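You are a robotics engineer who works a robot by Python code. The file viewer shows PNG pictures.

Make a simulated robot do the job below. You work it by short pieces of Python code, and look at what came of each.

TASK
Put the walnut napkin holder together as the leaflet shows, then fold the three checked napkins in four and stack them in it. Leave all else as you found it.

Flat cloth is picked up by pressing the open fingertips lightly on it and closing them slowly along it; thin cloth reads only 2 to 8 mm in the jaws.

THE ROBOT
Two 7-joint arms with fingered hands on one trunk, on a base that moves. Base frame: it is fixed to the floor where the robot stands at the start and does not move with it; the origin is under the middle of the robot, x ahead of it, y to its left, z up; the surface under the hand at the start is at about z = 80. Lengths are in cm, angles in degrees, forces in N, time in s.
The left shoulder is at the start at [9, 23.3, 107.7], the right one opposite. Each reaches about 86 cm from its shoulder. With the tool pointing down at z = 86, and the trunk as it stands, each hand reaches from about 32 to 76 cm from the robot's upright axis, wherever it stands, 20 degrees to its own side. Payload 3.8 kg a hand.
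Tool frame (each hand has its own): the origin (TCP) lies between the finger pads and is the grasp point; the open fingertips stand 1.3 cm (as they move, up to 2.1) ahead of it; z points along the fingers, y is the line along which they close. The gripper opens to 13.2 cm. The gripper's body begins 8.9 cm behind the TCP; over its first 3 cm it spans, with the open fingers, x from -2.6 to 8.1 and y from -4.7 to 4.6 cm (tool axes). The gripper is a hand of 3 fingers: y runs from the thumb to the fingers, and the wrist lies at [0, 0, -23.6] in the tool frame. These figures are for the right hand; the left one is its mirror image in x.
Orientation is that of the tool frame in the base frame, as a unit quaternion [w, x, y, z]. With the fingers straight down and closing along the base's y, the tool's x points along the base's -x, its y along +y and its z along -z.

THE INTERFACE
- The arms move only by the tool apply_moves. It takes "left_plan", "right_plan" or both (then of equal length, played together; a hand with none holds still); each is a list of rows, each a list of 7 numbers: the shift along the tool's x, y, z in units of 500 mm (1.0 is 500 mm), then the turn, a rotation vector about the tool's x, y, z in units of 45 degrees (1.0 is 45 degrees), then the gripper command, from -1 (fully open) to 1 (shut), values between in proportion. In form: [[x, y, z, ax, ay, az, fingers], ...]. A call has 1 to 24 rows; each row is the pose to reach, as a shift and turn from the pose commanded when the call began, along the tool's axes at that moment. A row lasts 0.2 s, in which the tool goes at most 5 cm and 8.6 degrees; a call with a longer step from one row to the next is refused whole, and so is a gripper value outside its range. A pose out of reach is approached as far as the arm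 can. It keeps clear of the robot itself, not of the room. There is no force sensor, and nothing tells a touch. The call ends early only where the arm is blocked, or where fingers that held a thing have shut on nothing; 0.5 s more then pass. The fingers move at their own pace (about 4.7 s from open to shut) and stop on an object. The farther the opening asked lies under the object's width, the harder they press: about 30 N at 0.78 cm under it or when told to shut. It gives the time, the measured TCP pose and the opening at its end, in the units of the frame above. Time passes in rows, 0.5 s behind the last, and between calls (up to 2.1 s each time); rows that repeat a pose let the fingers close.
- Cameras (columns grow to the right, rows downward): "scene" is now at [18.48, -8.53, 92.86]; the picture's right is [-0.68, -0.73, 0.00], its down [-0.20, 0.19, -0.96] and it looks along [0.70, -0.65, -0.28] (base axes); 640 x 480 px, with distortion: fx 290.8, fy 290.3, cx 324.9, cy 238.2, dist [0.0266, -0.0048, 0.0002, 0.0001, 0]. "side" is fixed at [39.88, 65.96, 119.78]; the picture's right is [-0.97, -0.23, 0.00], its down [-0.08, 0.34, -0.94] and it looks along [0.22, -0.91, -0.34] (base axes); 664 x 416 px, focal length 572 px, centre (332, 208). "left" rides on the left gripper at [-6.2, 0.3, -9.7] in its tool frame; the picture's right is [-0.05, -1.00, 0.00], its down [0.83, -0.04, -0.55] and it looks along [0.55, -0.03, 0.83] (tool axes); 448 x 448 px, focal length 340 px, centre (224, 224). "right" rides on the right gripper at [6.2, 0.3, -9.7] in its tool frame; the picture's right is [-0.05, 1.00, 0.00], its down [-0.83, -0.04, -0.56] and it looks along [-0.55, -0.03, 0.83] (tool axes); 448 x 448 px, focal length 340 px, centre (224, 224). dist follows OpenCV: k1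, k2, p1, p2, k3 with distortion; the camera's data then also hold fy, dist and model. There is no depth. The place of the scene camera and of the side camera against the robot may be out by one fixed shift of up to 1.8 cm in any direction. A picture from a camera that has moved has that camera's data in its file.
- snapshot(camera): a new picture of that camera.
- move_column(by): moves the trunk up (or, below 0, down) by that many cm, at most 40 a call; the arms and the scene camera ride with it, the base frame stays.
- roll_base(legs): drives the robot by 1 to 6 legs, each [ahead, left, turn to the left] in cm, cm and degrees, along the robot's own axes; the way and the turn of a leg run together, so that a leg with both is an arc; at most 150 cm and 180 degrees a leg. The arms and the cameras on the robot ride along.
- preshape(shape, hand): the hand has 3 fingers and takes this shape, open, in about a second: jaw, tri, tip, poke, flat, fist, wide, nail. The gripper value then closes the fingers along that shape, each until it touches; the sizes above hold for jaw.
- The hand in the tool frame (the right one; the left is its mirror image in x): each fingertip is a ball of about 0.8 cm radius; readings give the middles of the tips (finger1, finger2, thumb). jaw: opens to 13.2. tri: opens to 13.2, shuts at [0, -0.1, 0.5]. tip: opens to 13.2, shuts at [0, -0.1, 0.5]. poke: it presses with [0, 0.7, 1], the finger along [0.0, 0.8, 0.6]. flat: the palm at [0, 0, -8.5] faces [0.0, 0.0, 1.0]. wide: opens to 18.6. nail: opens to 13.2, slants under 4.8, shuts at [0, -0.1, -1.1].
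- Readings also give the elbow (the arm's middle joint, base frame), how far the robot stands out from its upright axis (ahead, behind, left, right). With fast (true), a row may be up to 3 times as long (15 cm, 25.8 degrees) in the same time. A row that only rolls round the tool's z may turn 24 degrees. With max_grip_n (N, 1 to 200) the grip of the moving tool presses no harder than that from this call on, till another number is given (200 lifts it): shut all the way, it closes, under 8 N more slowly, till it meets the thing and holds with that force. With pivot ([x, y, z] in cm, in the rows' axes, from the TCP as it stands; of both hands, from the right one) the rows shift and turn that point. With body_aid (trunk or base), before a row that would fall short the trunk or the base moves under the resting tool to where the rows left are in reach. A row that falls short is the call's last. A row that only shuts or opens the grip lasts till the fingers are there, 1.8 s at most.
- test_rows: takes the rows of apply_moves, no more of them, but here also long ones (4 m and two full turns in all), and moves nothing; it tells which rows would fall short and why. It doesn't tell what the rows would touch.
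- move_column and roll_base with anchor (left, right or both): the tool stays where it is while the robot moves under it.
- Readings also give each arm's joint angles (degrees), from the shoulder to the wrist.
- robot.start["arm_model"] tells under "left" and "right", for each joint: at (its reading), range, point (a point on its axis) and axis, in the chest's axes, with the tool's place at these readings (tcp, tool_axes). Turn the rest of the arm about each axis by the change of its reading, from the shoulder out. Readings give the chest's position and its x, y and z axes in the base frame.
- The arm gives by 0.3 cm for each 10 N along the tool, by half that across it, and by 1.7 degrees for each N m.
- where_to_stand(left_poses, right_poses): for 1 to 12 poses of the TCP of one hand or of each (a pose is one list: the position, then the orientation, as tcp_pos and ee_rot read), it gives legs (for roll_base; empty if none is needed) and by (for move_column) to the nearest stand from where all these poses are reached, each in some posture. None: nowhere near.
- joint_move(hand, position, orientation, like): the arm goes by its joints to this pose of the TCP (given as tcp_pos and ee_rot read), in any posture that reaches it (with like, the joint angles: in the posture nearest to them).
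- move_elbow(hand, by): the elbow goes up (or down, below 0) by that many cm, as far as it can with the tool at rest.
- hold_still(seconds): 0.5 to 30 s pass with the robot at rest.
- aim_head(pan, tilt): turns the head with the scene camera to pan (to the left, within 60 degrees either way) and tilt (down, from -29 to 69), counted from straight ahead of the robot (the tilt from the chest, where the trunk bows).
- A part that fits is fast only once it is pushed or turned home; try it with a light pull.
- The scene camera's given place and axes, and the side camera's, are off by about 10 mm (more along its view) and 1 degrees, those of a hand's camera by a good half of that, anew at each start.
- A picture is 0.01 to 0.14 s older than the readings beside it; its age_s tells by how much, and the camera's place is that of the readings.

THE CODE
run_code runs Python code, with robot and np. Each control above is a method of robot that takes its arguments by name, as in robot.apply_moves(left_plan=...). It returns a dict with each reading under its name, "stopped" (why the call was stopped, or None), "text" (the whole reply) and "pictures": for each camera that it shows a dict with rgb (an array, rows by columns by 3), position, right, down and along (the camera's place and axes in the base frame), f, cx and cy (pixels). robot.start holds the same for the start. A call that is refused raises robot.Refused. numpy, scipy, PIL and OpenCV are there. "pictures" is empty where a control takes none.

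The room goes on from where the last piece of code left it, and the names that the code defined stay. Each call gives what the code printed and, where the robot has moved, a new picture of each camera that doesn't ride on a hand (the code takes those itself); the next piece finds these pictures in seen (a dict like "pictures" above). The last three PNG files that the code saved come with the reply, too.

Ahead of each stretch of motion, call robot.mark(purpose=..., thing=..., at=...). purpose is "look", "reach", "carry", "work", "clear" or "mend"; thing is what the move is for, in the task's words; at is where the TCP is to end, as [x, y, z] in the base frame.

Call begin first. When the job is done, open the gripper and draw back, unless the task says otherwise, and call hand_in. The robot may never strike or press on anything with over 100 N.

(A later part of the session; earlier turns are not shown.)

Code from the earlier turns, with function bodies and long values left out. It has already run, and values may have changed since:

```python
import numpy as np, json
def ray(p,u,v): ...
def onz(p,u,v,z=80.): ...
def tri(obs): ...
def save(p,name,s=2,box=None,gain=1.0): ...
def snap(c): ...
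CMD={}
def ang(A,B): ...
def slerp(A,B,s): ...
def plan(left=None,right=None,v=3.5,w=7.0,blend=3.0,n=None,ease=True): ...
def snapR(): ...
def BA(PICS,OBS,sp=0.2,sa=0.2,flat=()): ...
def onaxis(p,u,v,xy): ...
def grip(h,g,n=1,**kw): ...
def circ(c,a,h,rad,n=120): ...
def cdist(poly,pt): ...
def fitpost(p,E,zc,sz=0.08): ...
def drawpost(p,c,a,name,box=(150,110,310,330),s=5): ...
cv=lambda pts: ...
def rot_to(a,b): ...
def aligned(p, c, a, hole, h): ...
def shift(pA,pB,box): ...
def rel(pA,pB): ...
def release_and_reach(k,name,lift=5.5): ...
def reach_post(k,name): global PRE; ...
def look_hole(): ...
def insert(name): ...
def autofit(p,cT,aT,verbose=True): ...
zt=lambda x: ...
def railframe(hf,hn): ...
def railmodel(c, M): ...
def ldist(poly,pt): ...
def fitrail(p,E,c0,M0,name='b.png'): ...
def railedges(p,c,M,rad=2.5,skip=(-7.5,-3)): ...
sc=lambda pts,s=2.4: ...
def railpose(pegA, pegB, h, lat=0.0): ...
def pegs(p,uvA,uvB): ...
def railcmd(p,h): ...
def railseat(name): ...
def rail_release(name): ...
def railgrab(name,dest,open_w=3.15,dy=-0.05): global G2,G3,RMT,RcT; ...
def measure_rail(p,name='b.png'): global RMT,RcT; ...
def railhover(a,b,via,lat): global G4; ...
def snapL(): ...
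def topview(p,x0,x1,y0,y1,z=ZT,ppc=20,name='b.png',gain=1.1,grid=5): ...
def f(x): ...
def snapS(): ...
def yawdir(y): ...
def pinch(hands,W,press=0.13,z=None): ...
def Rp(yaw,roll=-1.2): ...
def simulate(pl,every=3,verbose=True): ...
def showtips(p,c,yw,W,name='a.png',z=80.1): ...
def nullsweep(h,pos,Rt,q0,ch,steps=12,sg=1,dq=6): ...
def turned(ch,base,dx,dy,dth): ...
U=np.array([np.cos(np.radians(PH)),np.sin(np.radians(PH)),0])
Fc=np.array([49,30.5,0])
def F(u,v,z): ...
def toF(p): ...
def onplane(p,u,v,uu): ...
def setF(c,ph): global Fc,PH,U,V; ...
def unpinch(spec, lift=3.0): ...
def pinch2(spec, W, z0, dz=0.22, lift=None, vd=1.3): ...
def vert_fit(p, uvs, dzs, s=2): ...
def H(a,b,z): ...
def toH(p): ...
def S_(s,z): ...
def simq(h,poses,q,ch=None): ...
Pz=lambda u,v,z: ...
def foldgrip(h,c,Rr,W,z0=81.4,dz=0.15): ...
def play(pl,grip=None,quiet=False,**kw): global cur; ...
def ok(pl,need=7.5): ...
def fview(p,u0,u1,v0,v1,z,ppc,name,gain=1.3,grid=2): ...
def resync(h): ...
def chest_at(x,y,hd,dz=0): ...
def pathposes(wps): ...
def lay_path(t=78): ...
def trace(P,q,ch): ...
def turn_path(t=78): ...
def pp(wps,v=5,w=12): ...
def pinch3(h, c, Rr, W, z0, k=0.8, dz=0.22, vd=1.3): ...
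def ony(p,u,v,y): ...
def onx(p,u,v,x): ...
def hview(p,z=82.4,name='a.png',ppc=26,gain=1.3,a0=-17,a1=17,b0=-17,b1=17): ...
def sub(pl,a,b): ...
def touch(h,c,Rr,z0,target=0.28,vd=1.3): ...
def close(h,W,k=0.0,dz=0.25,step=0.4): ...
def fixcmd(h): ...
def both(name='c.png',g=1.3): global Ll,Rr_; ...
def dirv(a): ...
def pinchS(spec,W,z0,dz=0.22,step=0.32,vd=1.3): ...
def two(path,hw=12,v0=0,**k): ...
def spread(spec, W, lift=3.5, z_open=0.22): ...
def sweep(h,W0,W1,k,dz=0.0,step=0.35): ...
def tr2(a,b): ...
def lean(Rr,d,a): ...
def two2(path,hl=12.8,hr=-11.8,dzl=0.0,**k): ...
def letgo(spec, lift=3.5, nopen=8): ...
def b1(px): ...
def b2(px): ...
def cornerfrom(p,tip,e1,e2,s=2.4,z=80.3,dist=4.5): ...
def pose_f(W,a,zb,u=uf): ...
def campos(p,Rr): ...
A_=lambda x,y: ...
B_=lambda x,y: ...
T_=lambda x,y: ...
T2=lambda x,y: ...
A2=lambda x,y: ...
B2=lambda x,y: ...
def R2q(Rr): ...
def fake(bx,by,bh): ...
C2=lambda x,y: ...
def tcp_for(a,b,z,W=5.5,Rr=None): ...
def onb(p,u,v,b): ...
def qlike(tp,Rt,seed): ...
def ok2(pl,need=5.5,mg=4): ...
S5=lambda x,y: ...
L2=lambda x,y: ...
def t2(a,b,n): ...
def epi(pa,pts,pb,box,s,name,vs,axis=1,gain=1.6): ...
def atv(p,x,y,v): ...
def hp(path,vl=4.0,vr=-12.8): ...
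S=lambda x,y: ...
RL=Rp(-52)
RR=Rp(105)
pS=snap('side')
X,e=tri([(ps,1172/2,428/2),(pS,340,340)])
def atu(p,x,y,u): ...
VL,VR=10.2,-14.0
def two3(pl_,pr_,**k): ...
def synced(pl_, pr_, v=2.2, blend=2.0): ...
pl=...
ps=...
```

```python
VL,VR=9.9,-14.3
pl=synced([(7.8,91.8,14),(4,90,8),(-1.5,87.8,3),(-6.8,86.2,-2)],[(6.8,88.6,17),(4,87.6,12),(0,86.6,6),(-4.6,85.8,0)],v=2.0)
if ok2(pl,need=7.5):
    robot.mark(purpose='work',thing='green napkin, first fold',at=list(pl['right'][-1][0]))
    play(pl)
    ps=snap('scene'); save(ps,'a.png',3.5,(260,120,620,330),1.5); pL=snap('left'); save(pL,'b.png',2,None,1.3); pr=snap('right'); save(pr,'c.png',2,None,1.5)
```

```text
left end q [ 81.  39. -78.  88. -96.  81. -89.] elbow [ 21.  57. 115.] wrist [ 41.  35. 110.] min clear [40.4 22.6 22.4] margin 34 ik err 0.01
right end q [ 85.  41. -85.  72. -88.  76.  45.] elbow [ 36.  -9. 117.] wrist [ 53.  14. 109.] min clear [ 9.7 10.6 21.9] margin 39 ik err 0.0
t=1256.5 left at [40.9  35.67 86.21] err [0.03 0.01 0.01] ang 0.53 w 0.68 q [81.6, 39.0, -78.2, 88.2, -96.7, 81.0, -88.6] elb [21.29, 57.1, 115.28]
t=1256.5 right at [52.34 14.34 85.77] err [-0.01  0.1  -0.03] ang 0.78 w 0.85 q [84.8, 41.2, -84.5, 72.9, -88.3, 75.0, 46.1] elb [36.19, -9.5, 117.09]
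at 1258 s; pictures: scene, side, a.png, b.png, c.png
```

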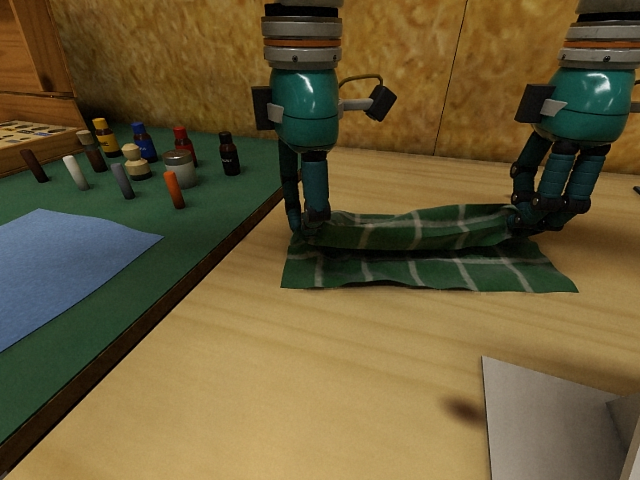

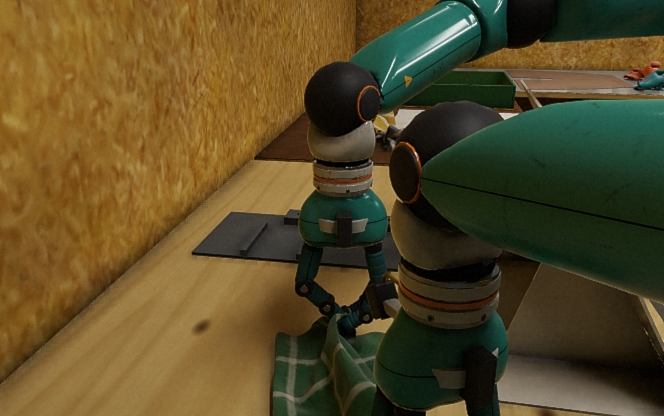

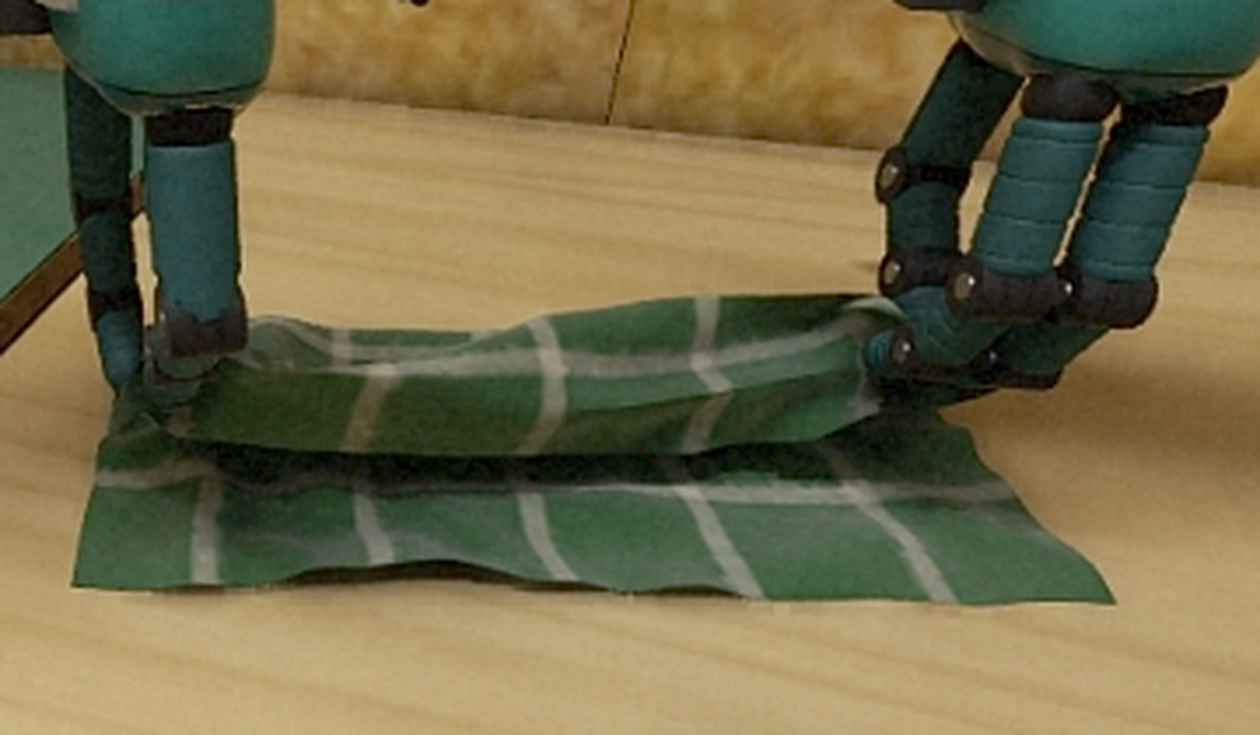

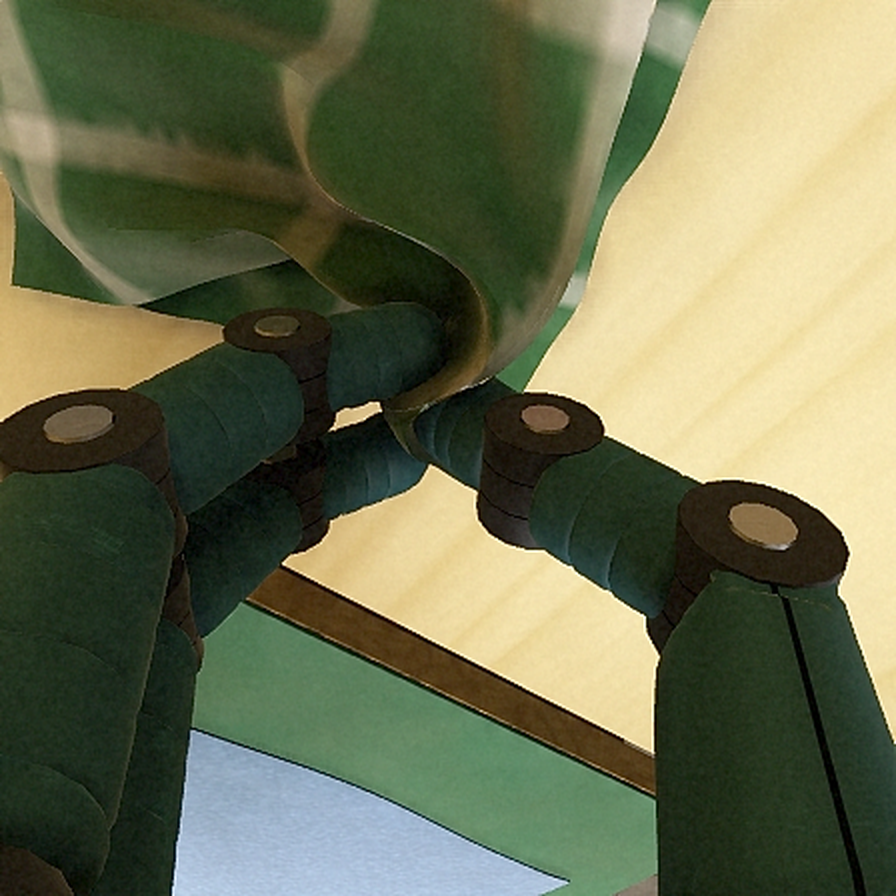

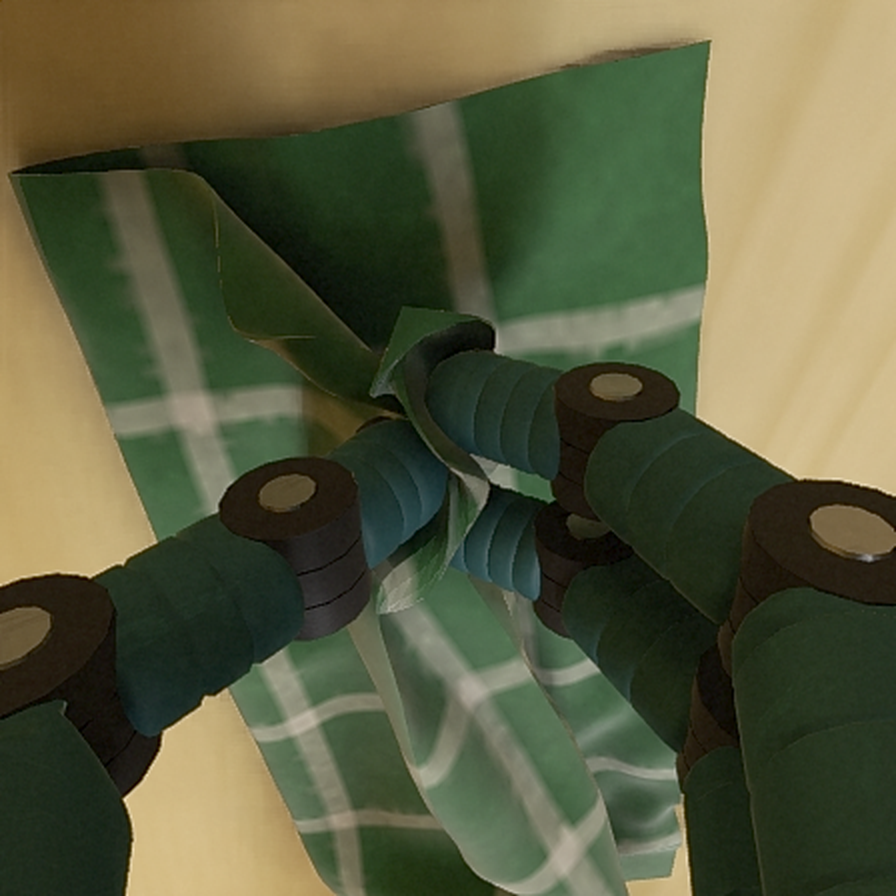

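```python
fview(pr,-14,10,-22,4,80.5,36,'a.png',1.6,grid=2)
fview(pL,-14,10,-6,18,80.5,36,'b.png',1.3,grid=2)
for nm,x,y in (('fold R',12,173),('corner R',710,41),('st1',435,108),('st2',160,146),('top st3',120,172)): print(nm,toF(onz(pr,x/2,y/2,80.5)))
print('fold L',toF(onz(pL,14/2,285/2,80.5)))
```

```text
fold R [  3.7 -19.   80.5]
corner R [-10.5 -18.7  80.5]
st1 [ -5.2 -18.6  80.5]
st2 [  0.5 -18.9  80.5]
top st3 [  1.5 -18.6  80.5]
fold L [ 3.  12.7 80.5]
at 1258 s; pictures: a.png, b.png
```

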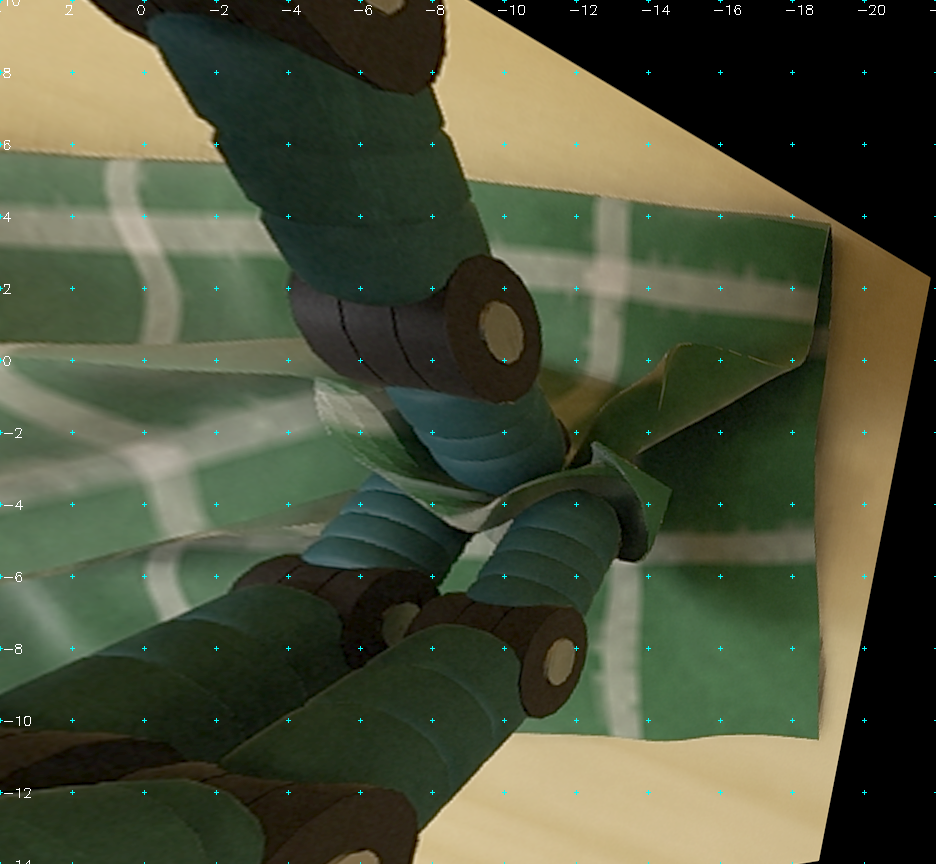

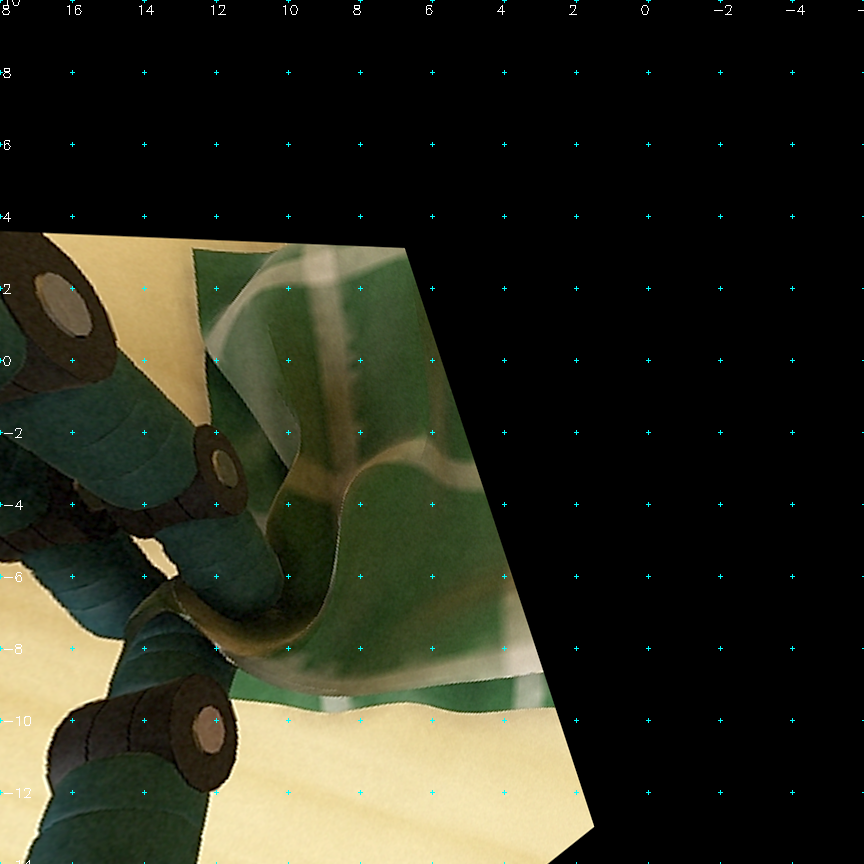

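```python
VL,VR=10.0,-14.5
pl=synced([(-1,89,3),(5,91.3,10),(9,90.6,18),(7,89.3,14),(2,87.6,7),(-2.2,85.8,2),(-4.0,84.3,0)],[(0.5,87.2,7),(5,88.2,14),(8,87.6,20),(6.3,86.6,16),(3,85.7,10),(0,84.8,5),(-1.6,84,2)],v=2.0)
if ok2(pl,need=7.5):
    robot.mark(purpose='mend',thing='green napkin, first fold',at=list(pl['right'][-1][0]))
    play(pl)
    ps=snap('scene'); save(ps,'a.png',3.5,(260,120,620,330),1.5); pL=snap('left'); pr=snap('right')
    save(pL,'b.png',2,None,1.3); save(pr,'c.png',2,None,1.5)
```

```text
left end q [ 80.  37. -79.  82. -98.  78. -93.] elbow [ 22.  56. 114.] wrist [ 43.  37. 108.] min clear [40.5 23.1 23. ] margin 34 ik err 0.01
right end q [ 84.  36. -84.  62. -89.  73.  40.] elbow [ 36.  -7. 116.] wrist [ 55.  15. 108.] min clear [ 8.7  9.5 22.3] margin 40 ik err 0.0
t=1264.6 left at [43.4  36.91 84.36] err [-0.01  0.07  0.06] ang 0.49 w 0.68 q [80.5, 37.4, -78.9, 82.2, -98.7, 78.0, -92.9] elb [21.49, 56.49, 114.42]
t=1264.6 right at [55.18 15.24 84.04] err [-0.01  0.01  0.04] ang 0.9 w 0.82 q [83.5, 36.7, -83.8, 63.5, -89.5, 72.8, 41.1] elb [36.2, -7.29, 115.61]
at 1266 s; pictures: scene, side, a.png, b.png, c.png
```

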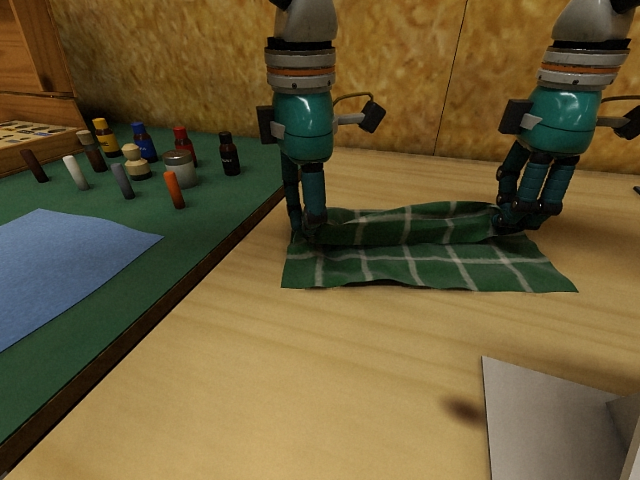

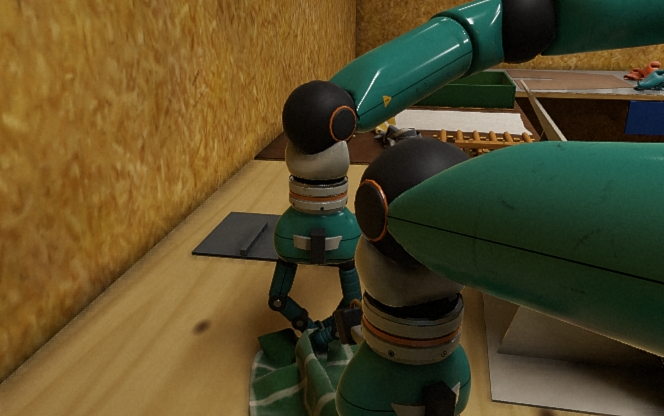

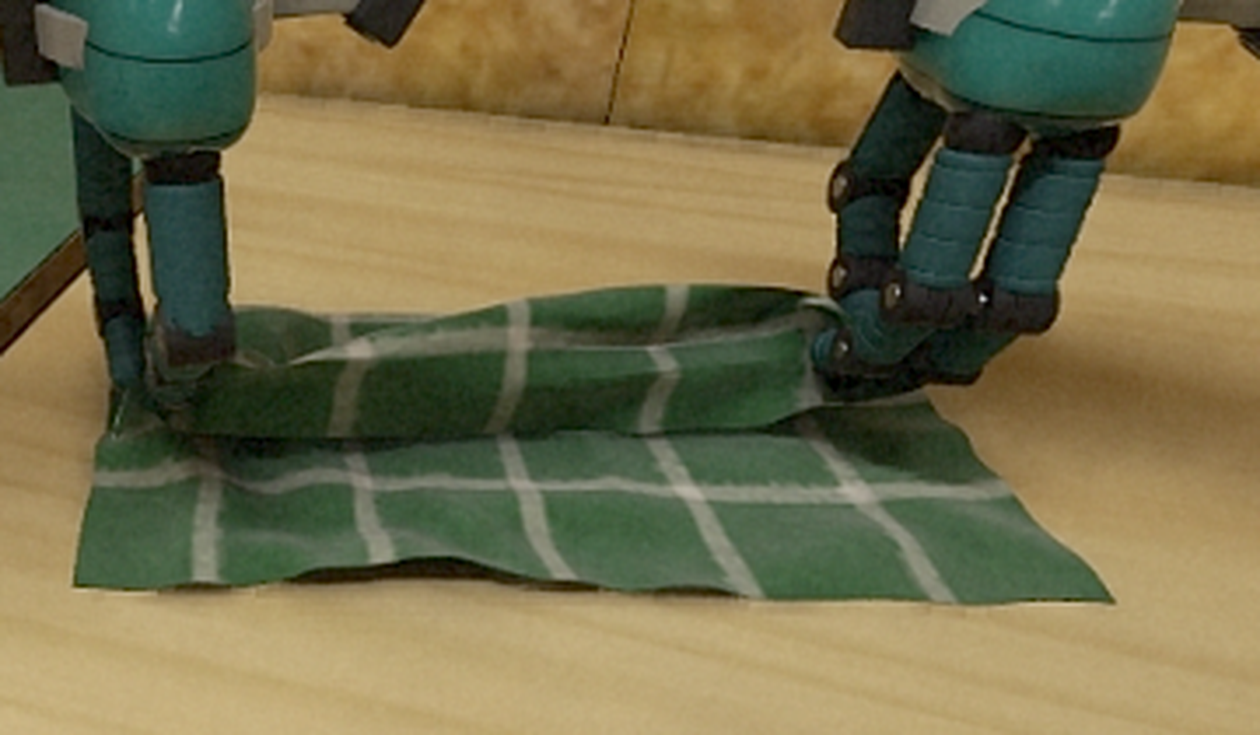

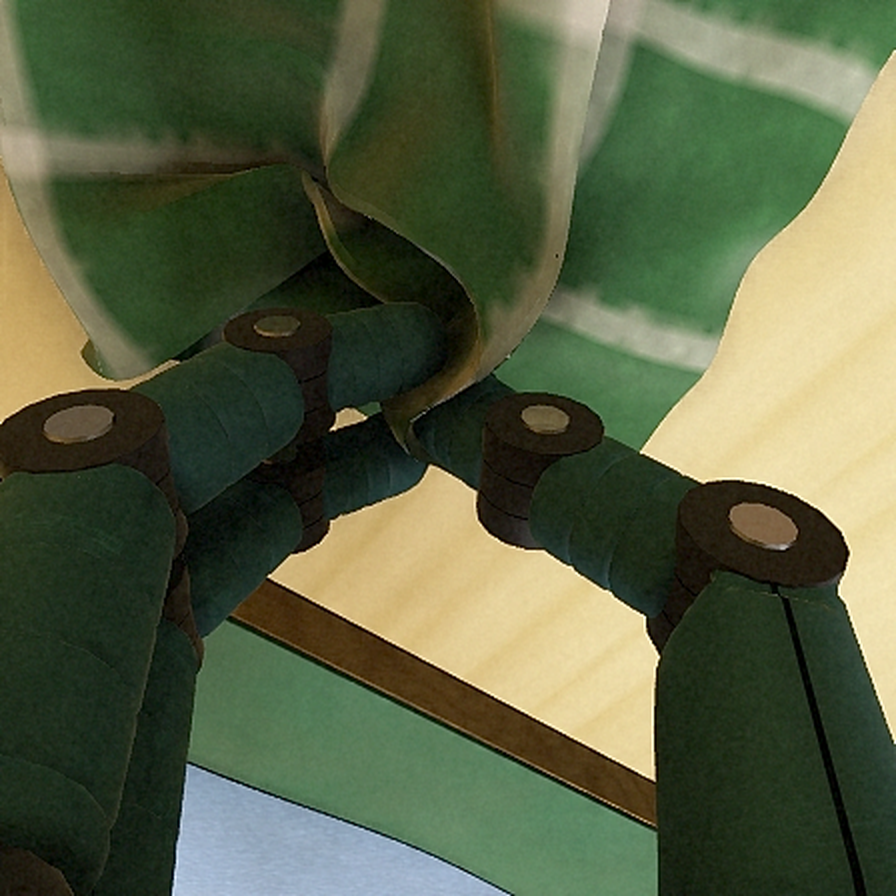

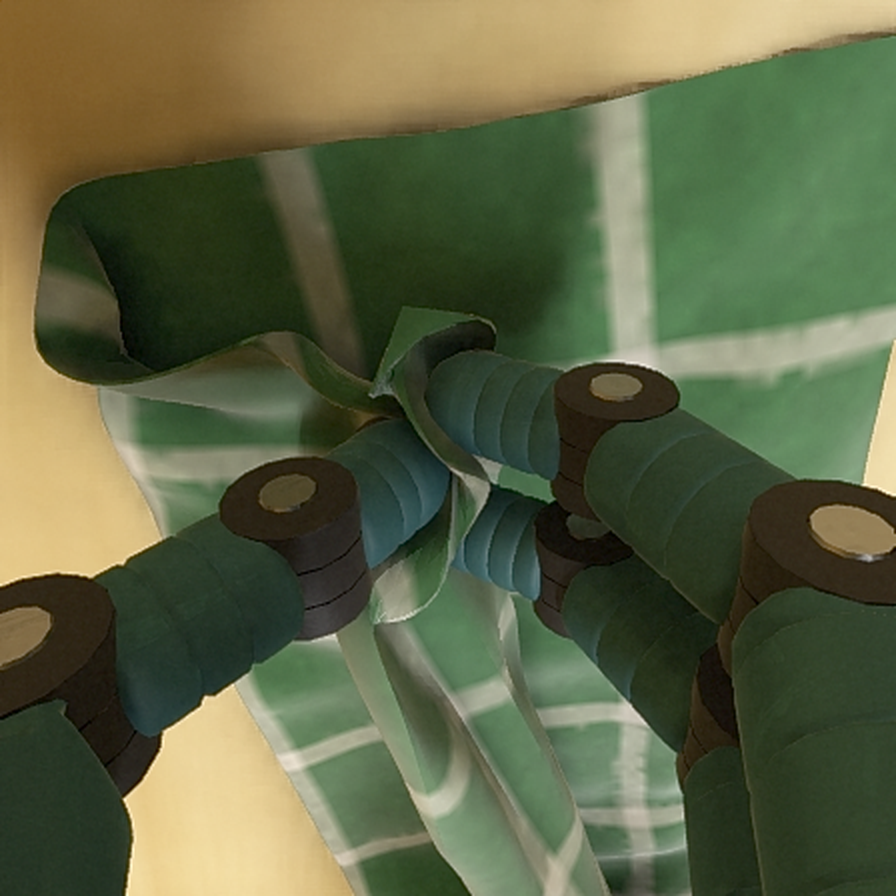

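```python
RL2=lean(Rp(-58),203,16); RR2=lean(Rp(108),203,14)
pl=plan(left=[(F(-4.6,10.4,84.2),RL2)],right=[(F(-2.3,-15.1,83.9),RR2)],v=1.0,w=4)
if ok2(pl,need=7.5):
    robot.mark(purpose='work',thing='green napkin, first fold',at=list(pl['right'][-1][0]))
    play(pl)
    ps=snap('scene'); save(ps,'a.png',3.5,(260,120,620,330),1.5); pL=snap('left'); pr=snap('right')
    save(pL,'b.png',2,None,1.3); save(pr,'c.png',2,None,1.5)
```

```text
left end q [  80.   31.  -76.   63.  -84.   87. -115.] elbow [ 23.  54. 113.] wrist [ 48.  39. 107.] min clear [38.6 24.8 24.8] margin 28 ik err 0.0
right end q [ 86.  17. -84.  20. -81.  91.  14.] elbow [ 34.   4. 113.] wrist [ 60.  17. 107.] min clear [ 6.5  6.8 24.8] margin 18 ik err 0.01
NOT OK: every row is in reach
left fingertips at the last pose, as now bent (base frame): [[43.6, 36.2, 83.8], [42.5, 38.4, 83.8], [42.2, 36.8, 84.3]]
right fingertips at the last pose, as now bent (base frame): [[54.4, 13.1, 83.8], [53.9, 15.4, 83.8], [55.3, 14.6, 83.8]]
at 1268 s; pictures: scene, side
```

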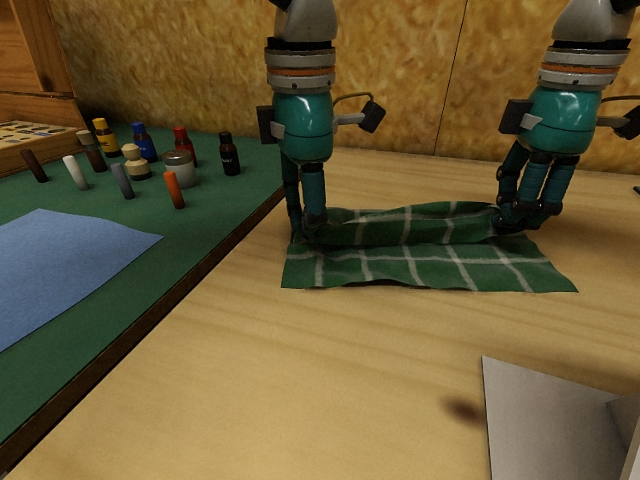

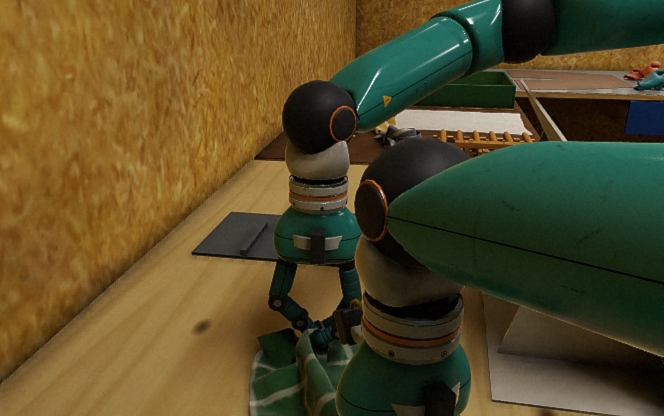

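```python
RL2=lean(Rp(-58),203,12); RR2=lean(Rp(110),203,3)
pl=plan(left=[(F(-4.6,10.4,84.2),RL2)],right=[(F(-2.3,-15.1,84.0),RR2)],v=0.8,w=4)
if ok2(pl,need=7.5):
    robot.mark(purpose='work',thing='green napkin, first fold',at=list(pl['right'][-1][0]))
    play(pl)
    ps=snap('scene'); save(ps,'a.png',3.5,(260,120,620,330),1.5); pL=snap('left'); pr=snap('right')
    save(pL,'b.png',2,None,1.3); save(pr,'c.png',2,None,1.5)
```

```text
left end q [  80.   33.  -77.   69.  -87.   84. -111.] elbow [ 22.  55. 113.] wrist [ 47.  39. 107.] min clear [39.6 24.8 24.8] margin 31 ik err 0.0
right end q [ 84.  34. -84.  56. -86.  79.  31.] elbow [ 36.  -6. 115.] wrist [ 56.  15. 108.] min clear [ 8.4  9.2 24.3] margin 36 ik err 0.0
t=1272.1 left at [42.74 36.99 84.27] err [0.04 0.01 0.07] ang 0.82 w 0.68 q [80.0, 33.8, -76.6, 69.8, -88.0, 83.9, -110.1] elb [22.21, 54.91, 113.5]
t=1272.1 right at [54.75 14.48 84.06] err [-0.03  0.08  0.06] ang 0.84 w 0.82 q [83.8, 34.3, -83.5, 57.5, -86.4, 77.8, 31.9] elb [36.21, -5.99, 115.29]
at 1273 s; pictures: scene, side, a.png, b.png, c.png
```

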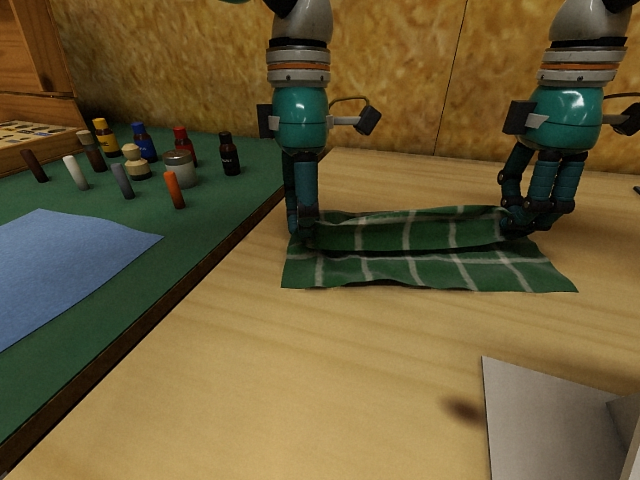

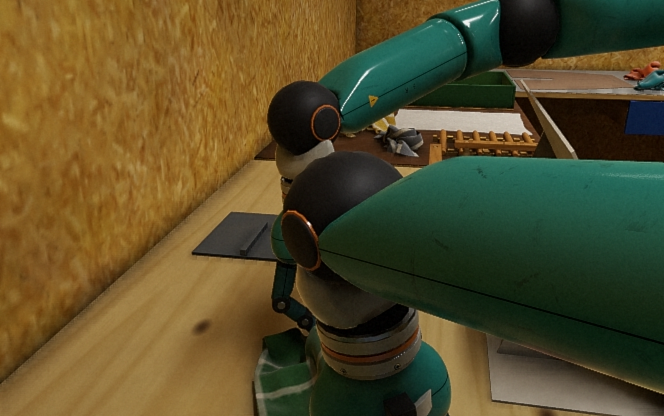

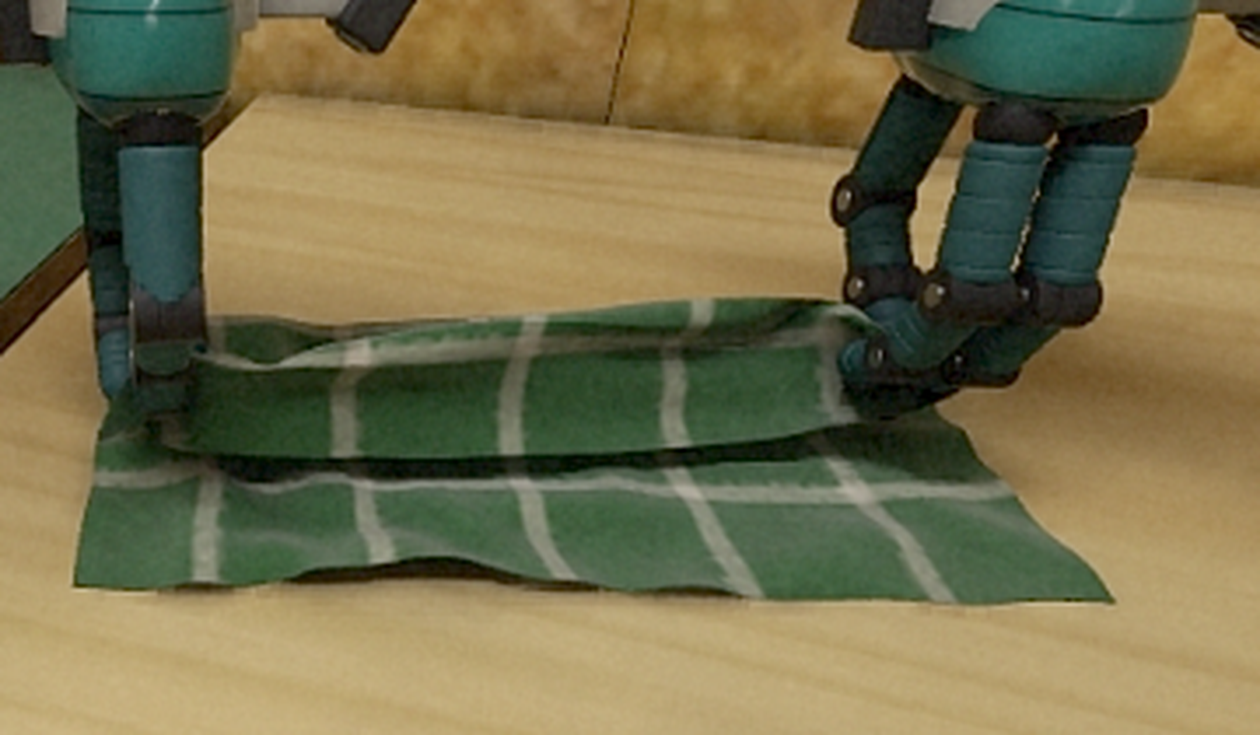

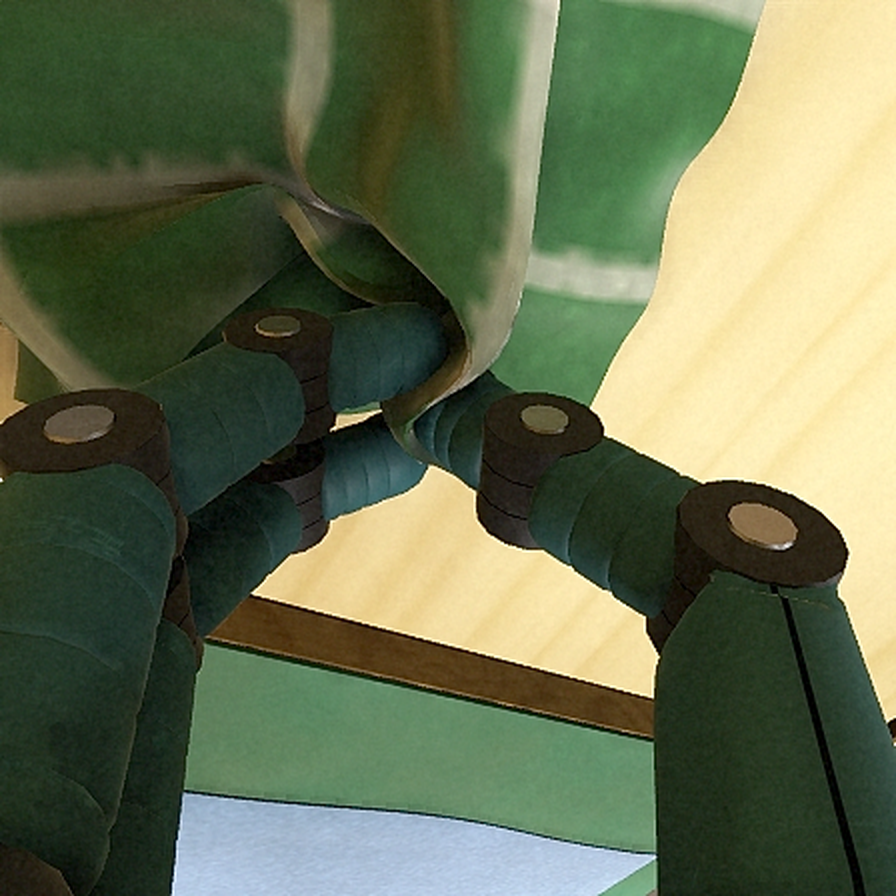

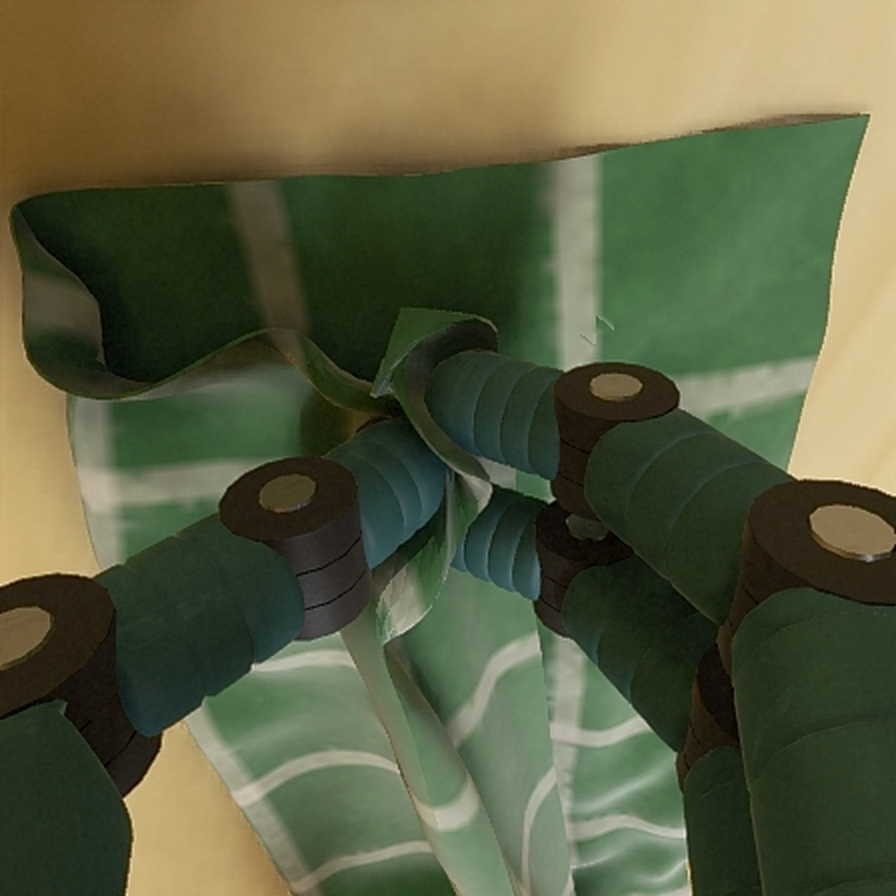

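```python
RL3=Rp(-62); RR3=Rp(110)
pl,G=letgo({'left':([(F(-6.9,10.45,84.0),lean(Rp(-60),203,10)),(F(-6.2,10.45,82.8),lean(Rp(-61),203,5)),(F(-4.8,10.4,81.5),RL3)],4.6,-1),
            'right':([(F(-4.9,-15.2,83.8),RR2),(F(-4.0,-15.2,82.7),RR3),(F(-2.2,-15.1,81.45),RR3)],6.8,1)},lift=5,nopen=10)
if ok2(pl,need=7.5):
    robot.mark(purpose='work',thing='green napkin, first fold',at=list(F(-2.2,-15.1,81.45)))
    play(pl,G)
    ps=snap('scene'); save(ps,'a.png',3.5,(260,120,620,330),1.5); pL=snap('left'); pr=snap('right')
    save(pL,'b.png',2,None,1.3); save(pr,'c.png',2,None,1.5)
```

```text
left end q [ 82.  41. -78.  92. -98.  80. -97.] elbow [ 21.  58. 116.] wrist [ 40.  36. 110.] min clear [39.9 21.9 21.9] margin 31 ik err 0.01
right end q [ 85.  44. -84.  76. -88.  77.  42.] elbow [ 36. -11. 118.] wrist [ 52.  13. 110.] min clear [ 7.3  8.1 21.1] margin 37 ik err 0.01
NOT OK: every row is in reach
left fingertips at the last pose, as now bent (base frame): [[41.4, 35.0, 86.4], [40.4, 37.2, 86.5], [39.9, 35.6, 86.6]]
right fingertips at the last pose, as now bent (base frame): [[51.3, 11.9, 86.4], [50.7, 14.2, 86.5], [52.1, 13.5, 86.7]]
at 1276 s; pictures: scene, side
```

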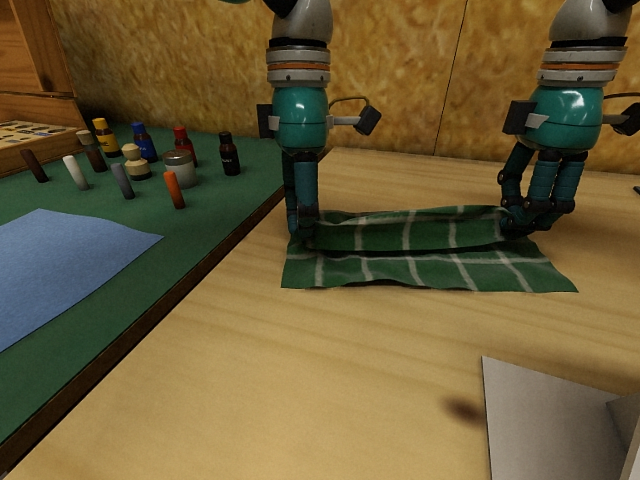

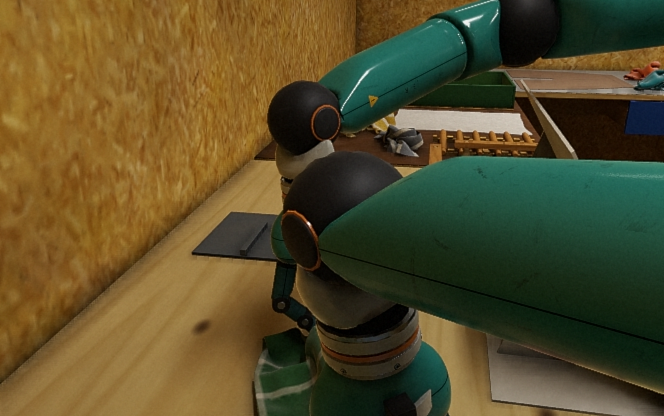

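```python
robot.mark(purpose='work',thing='green napkin, first fold',at=list(F(-2.2,-15.1,81.45)))
play(pl,G)
ps=snap('scene'); save(ps,'a.png',3.5,(260,120,620,330),1.5); pL=snap('left'); pr=snap('right')
save(pL,'b.png',2,None,1.3); save(pr,'c.png',2,None,1.5)
```

```text
t=1280.5 left at [40.44 35.88 86.74] err [0.04 0.11 0.04] ang 0.55 w 4.65 q [81.7, 40.9, -78.4, 92.2, -98.3, 80.0, -96.3] elb [20.81, 57.99, 115.8]
t=1280.5 right at [51.6  13.37 86.61] err [ 0.01  0.13 -0.04] ang 0.84 w 6.7 q [85.4, 44.0, -85.1, 77.2, -88.1, 74.9, 42.7] elb [36.0, -10.91, 117.99]
at 1281 s; pictures: scene, side, a.png, b.png, c.png
```

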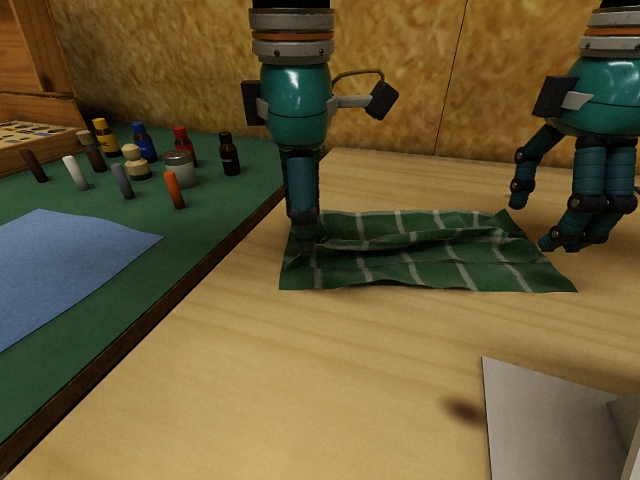

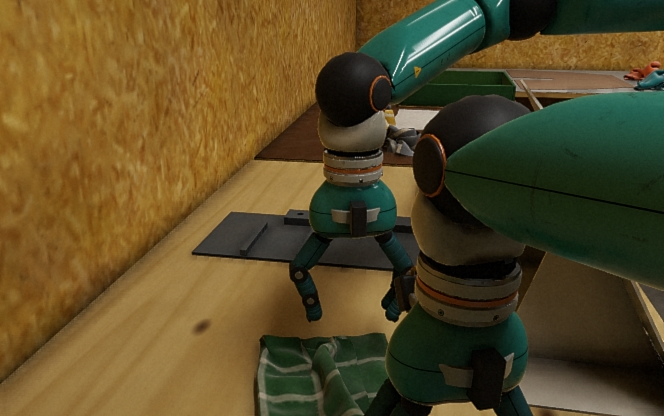

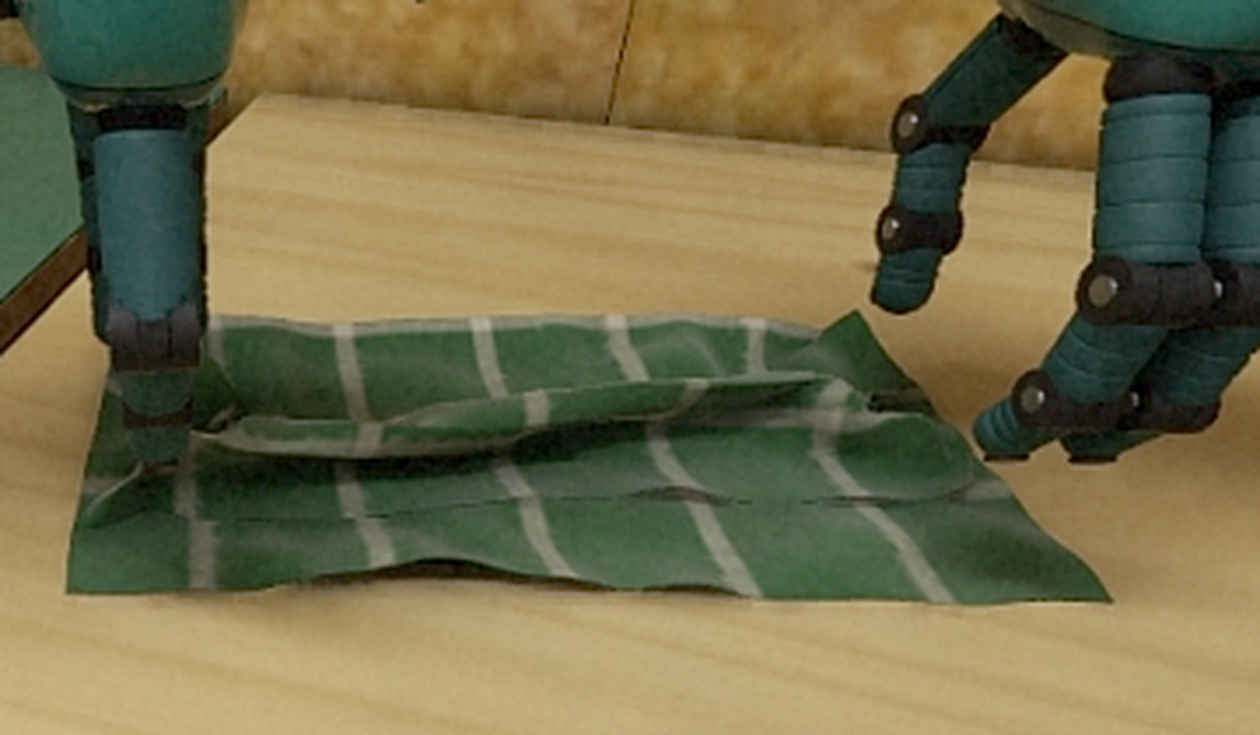

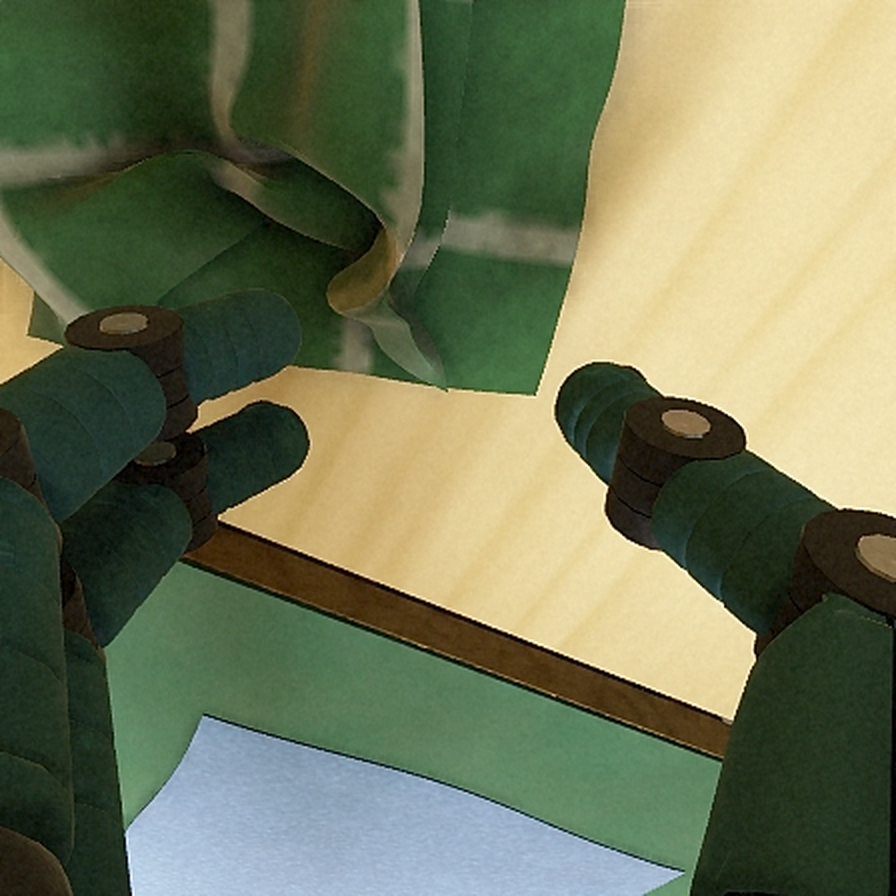

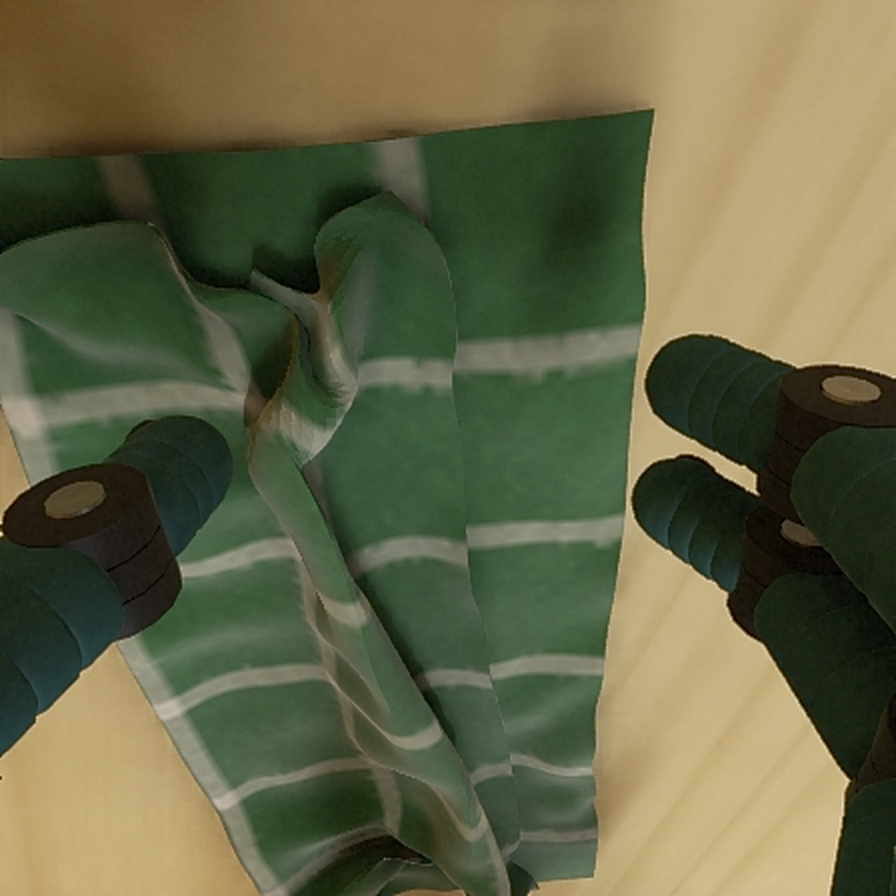

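```python
fview(pr,-13,9,-21,7,80.7,36,'a.png',1.6,grid=2)
fview(ps,-13,11,-22,16,80.6,30,'b.png',1.6,grid=2)
fview(pL,-13,7,0,16,80.7,40,'c.png',1.3,grid=2)
S=lambda x,y:(260+x/3.5,120+y/3.5)
for a,b,n in [((695,385),(345,610),'ridge st2'),((537,395),(410,742),'ridge st3'),((370,425),(470,830),'ridge st4'),((683,492),(467,548),'edge st2'),((522,503),(492,680),'edge st3')]:
    X,e=tri([(ps,*S(*a)),(pr,b[0]/2,b[1]/2)]); print(n,toF(X),e)
```

```text
ridge st2 [-2.6 -8.6 84.2] [0.32, 0.32]
ridge st3 [-3.5 -2.9 84.3] [0.23, 0.23]
ridge st4 [-4.8  3.  83.9] [0.21, 0.21]
edge st2 [-5.6 -7.8 81.6] [0.15, 0.15]
edge st3 [-6.1 -2.1 81.7] [0.3, 0.3]
at 1281 s; pictures: a.png, b.png, c.png
```

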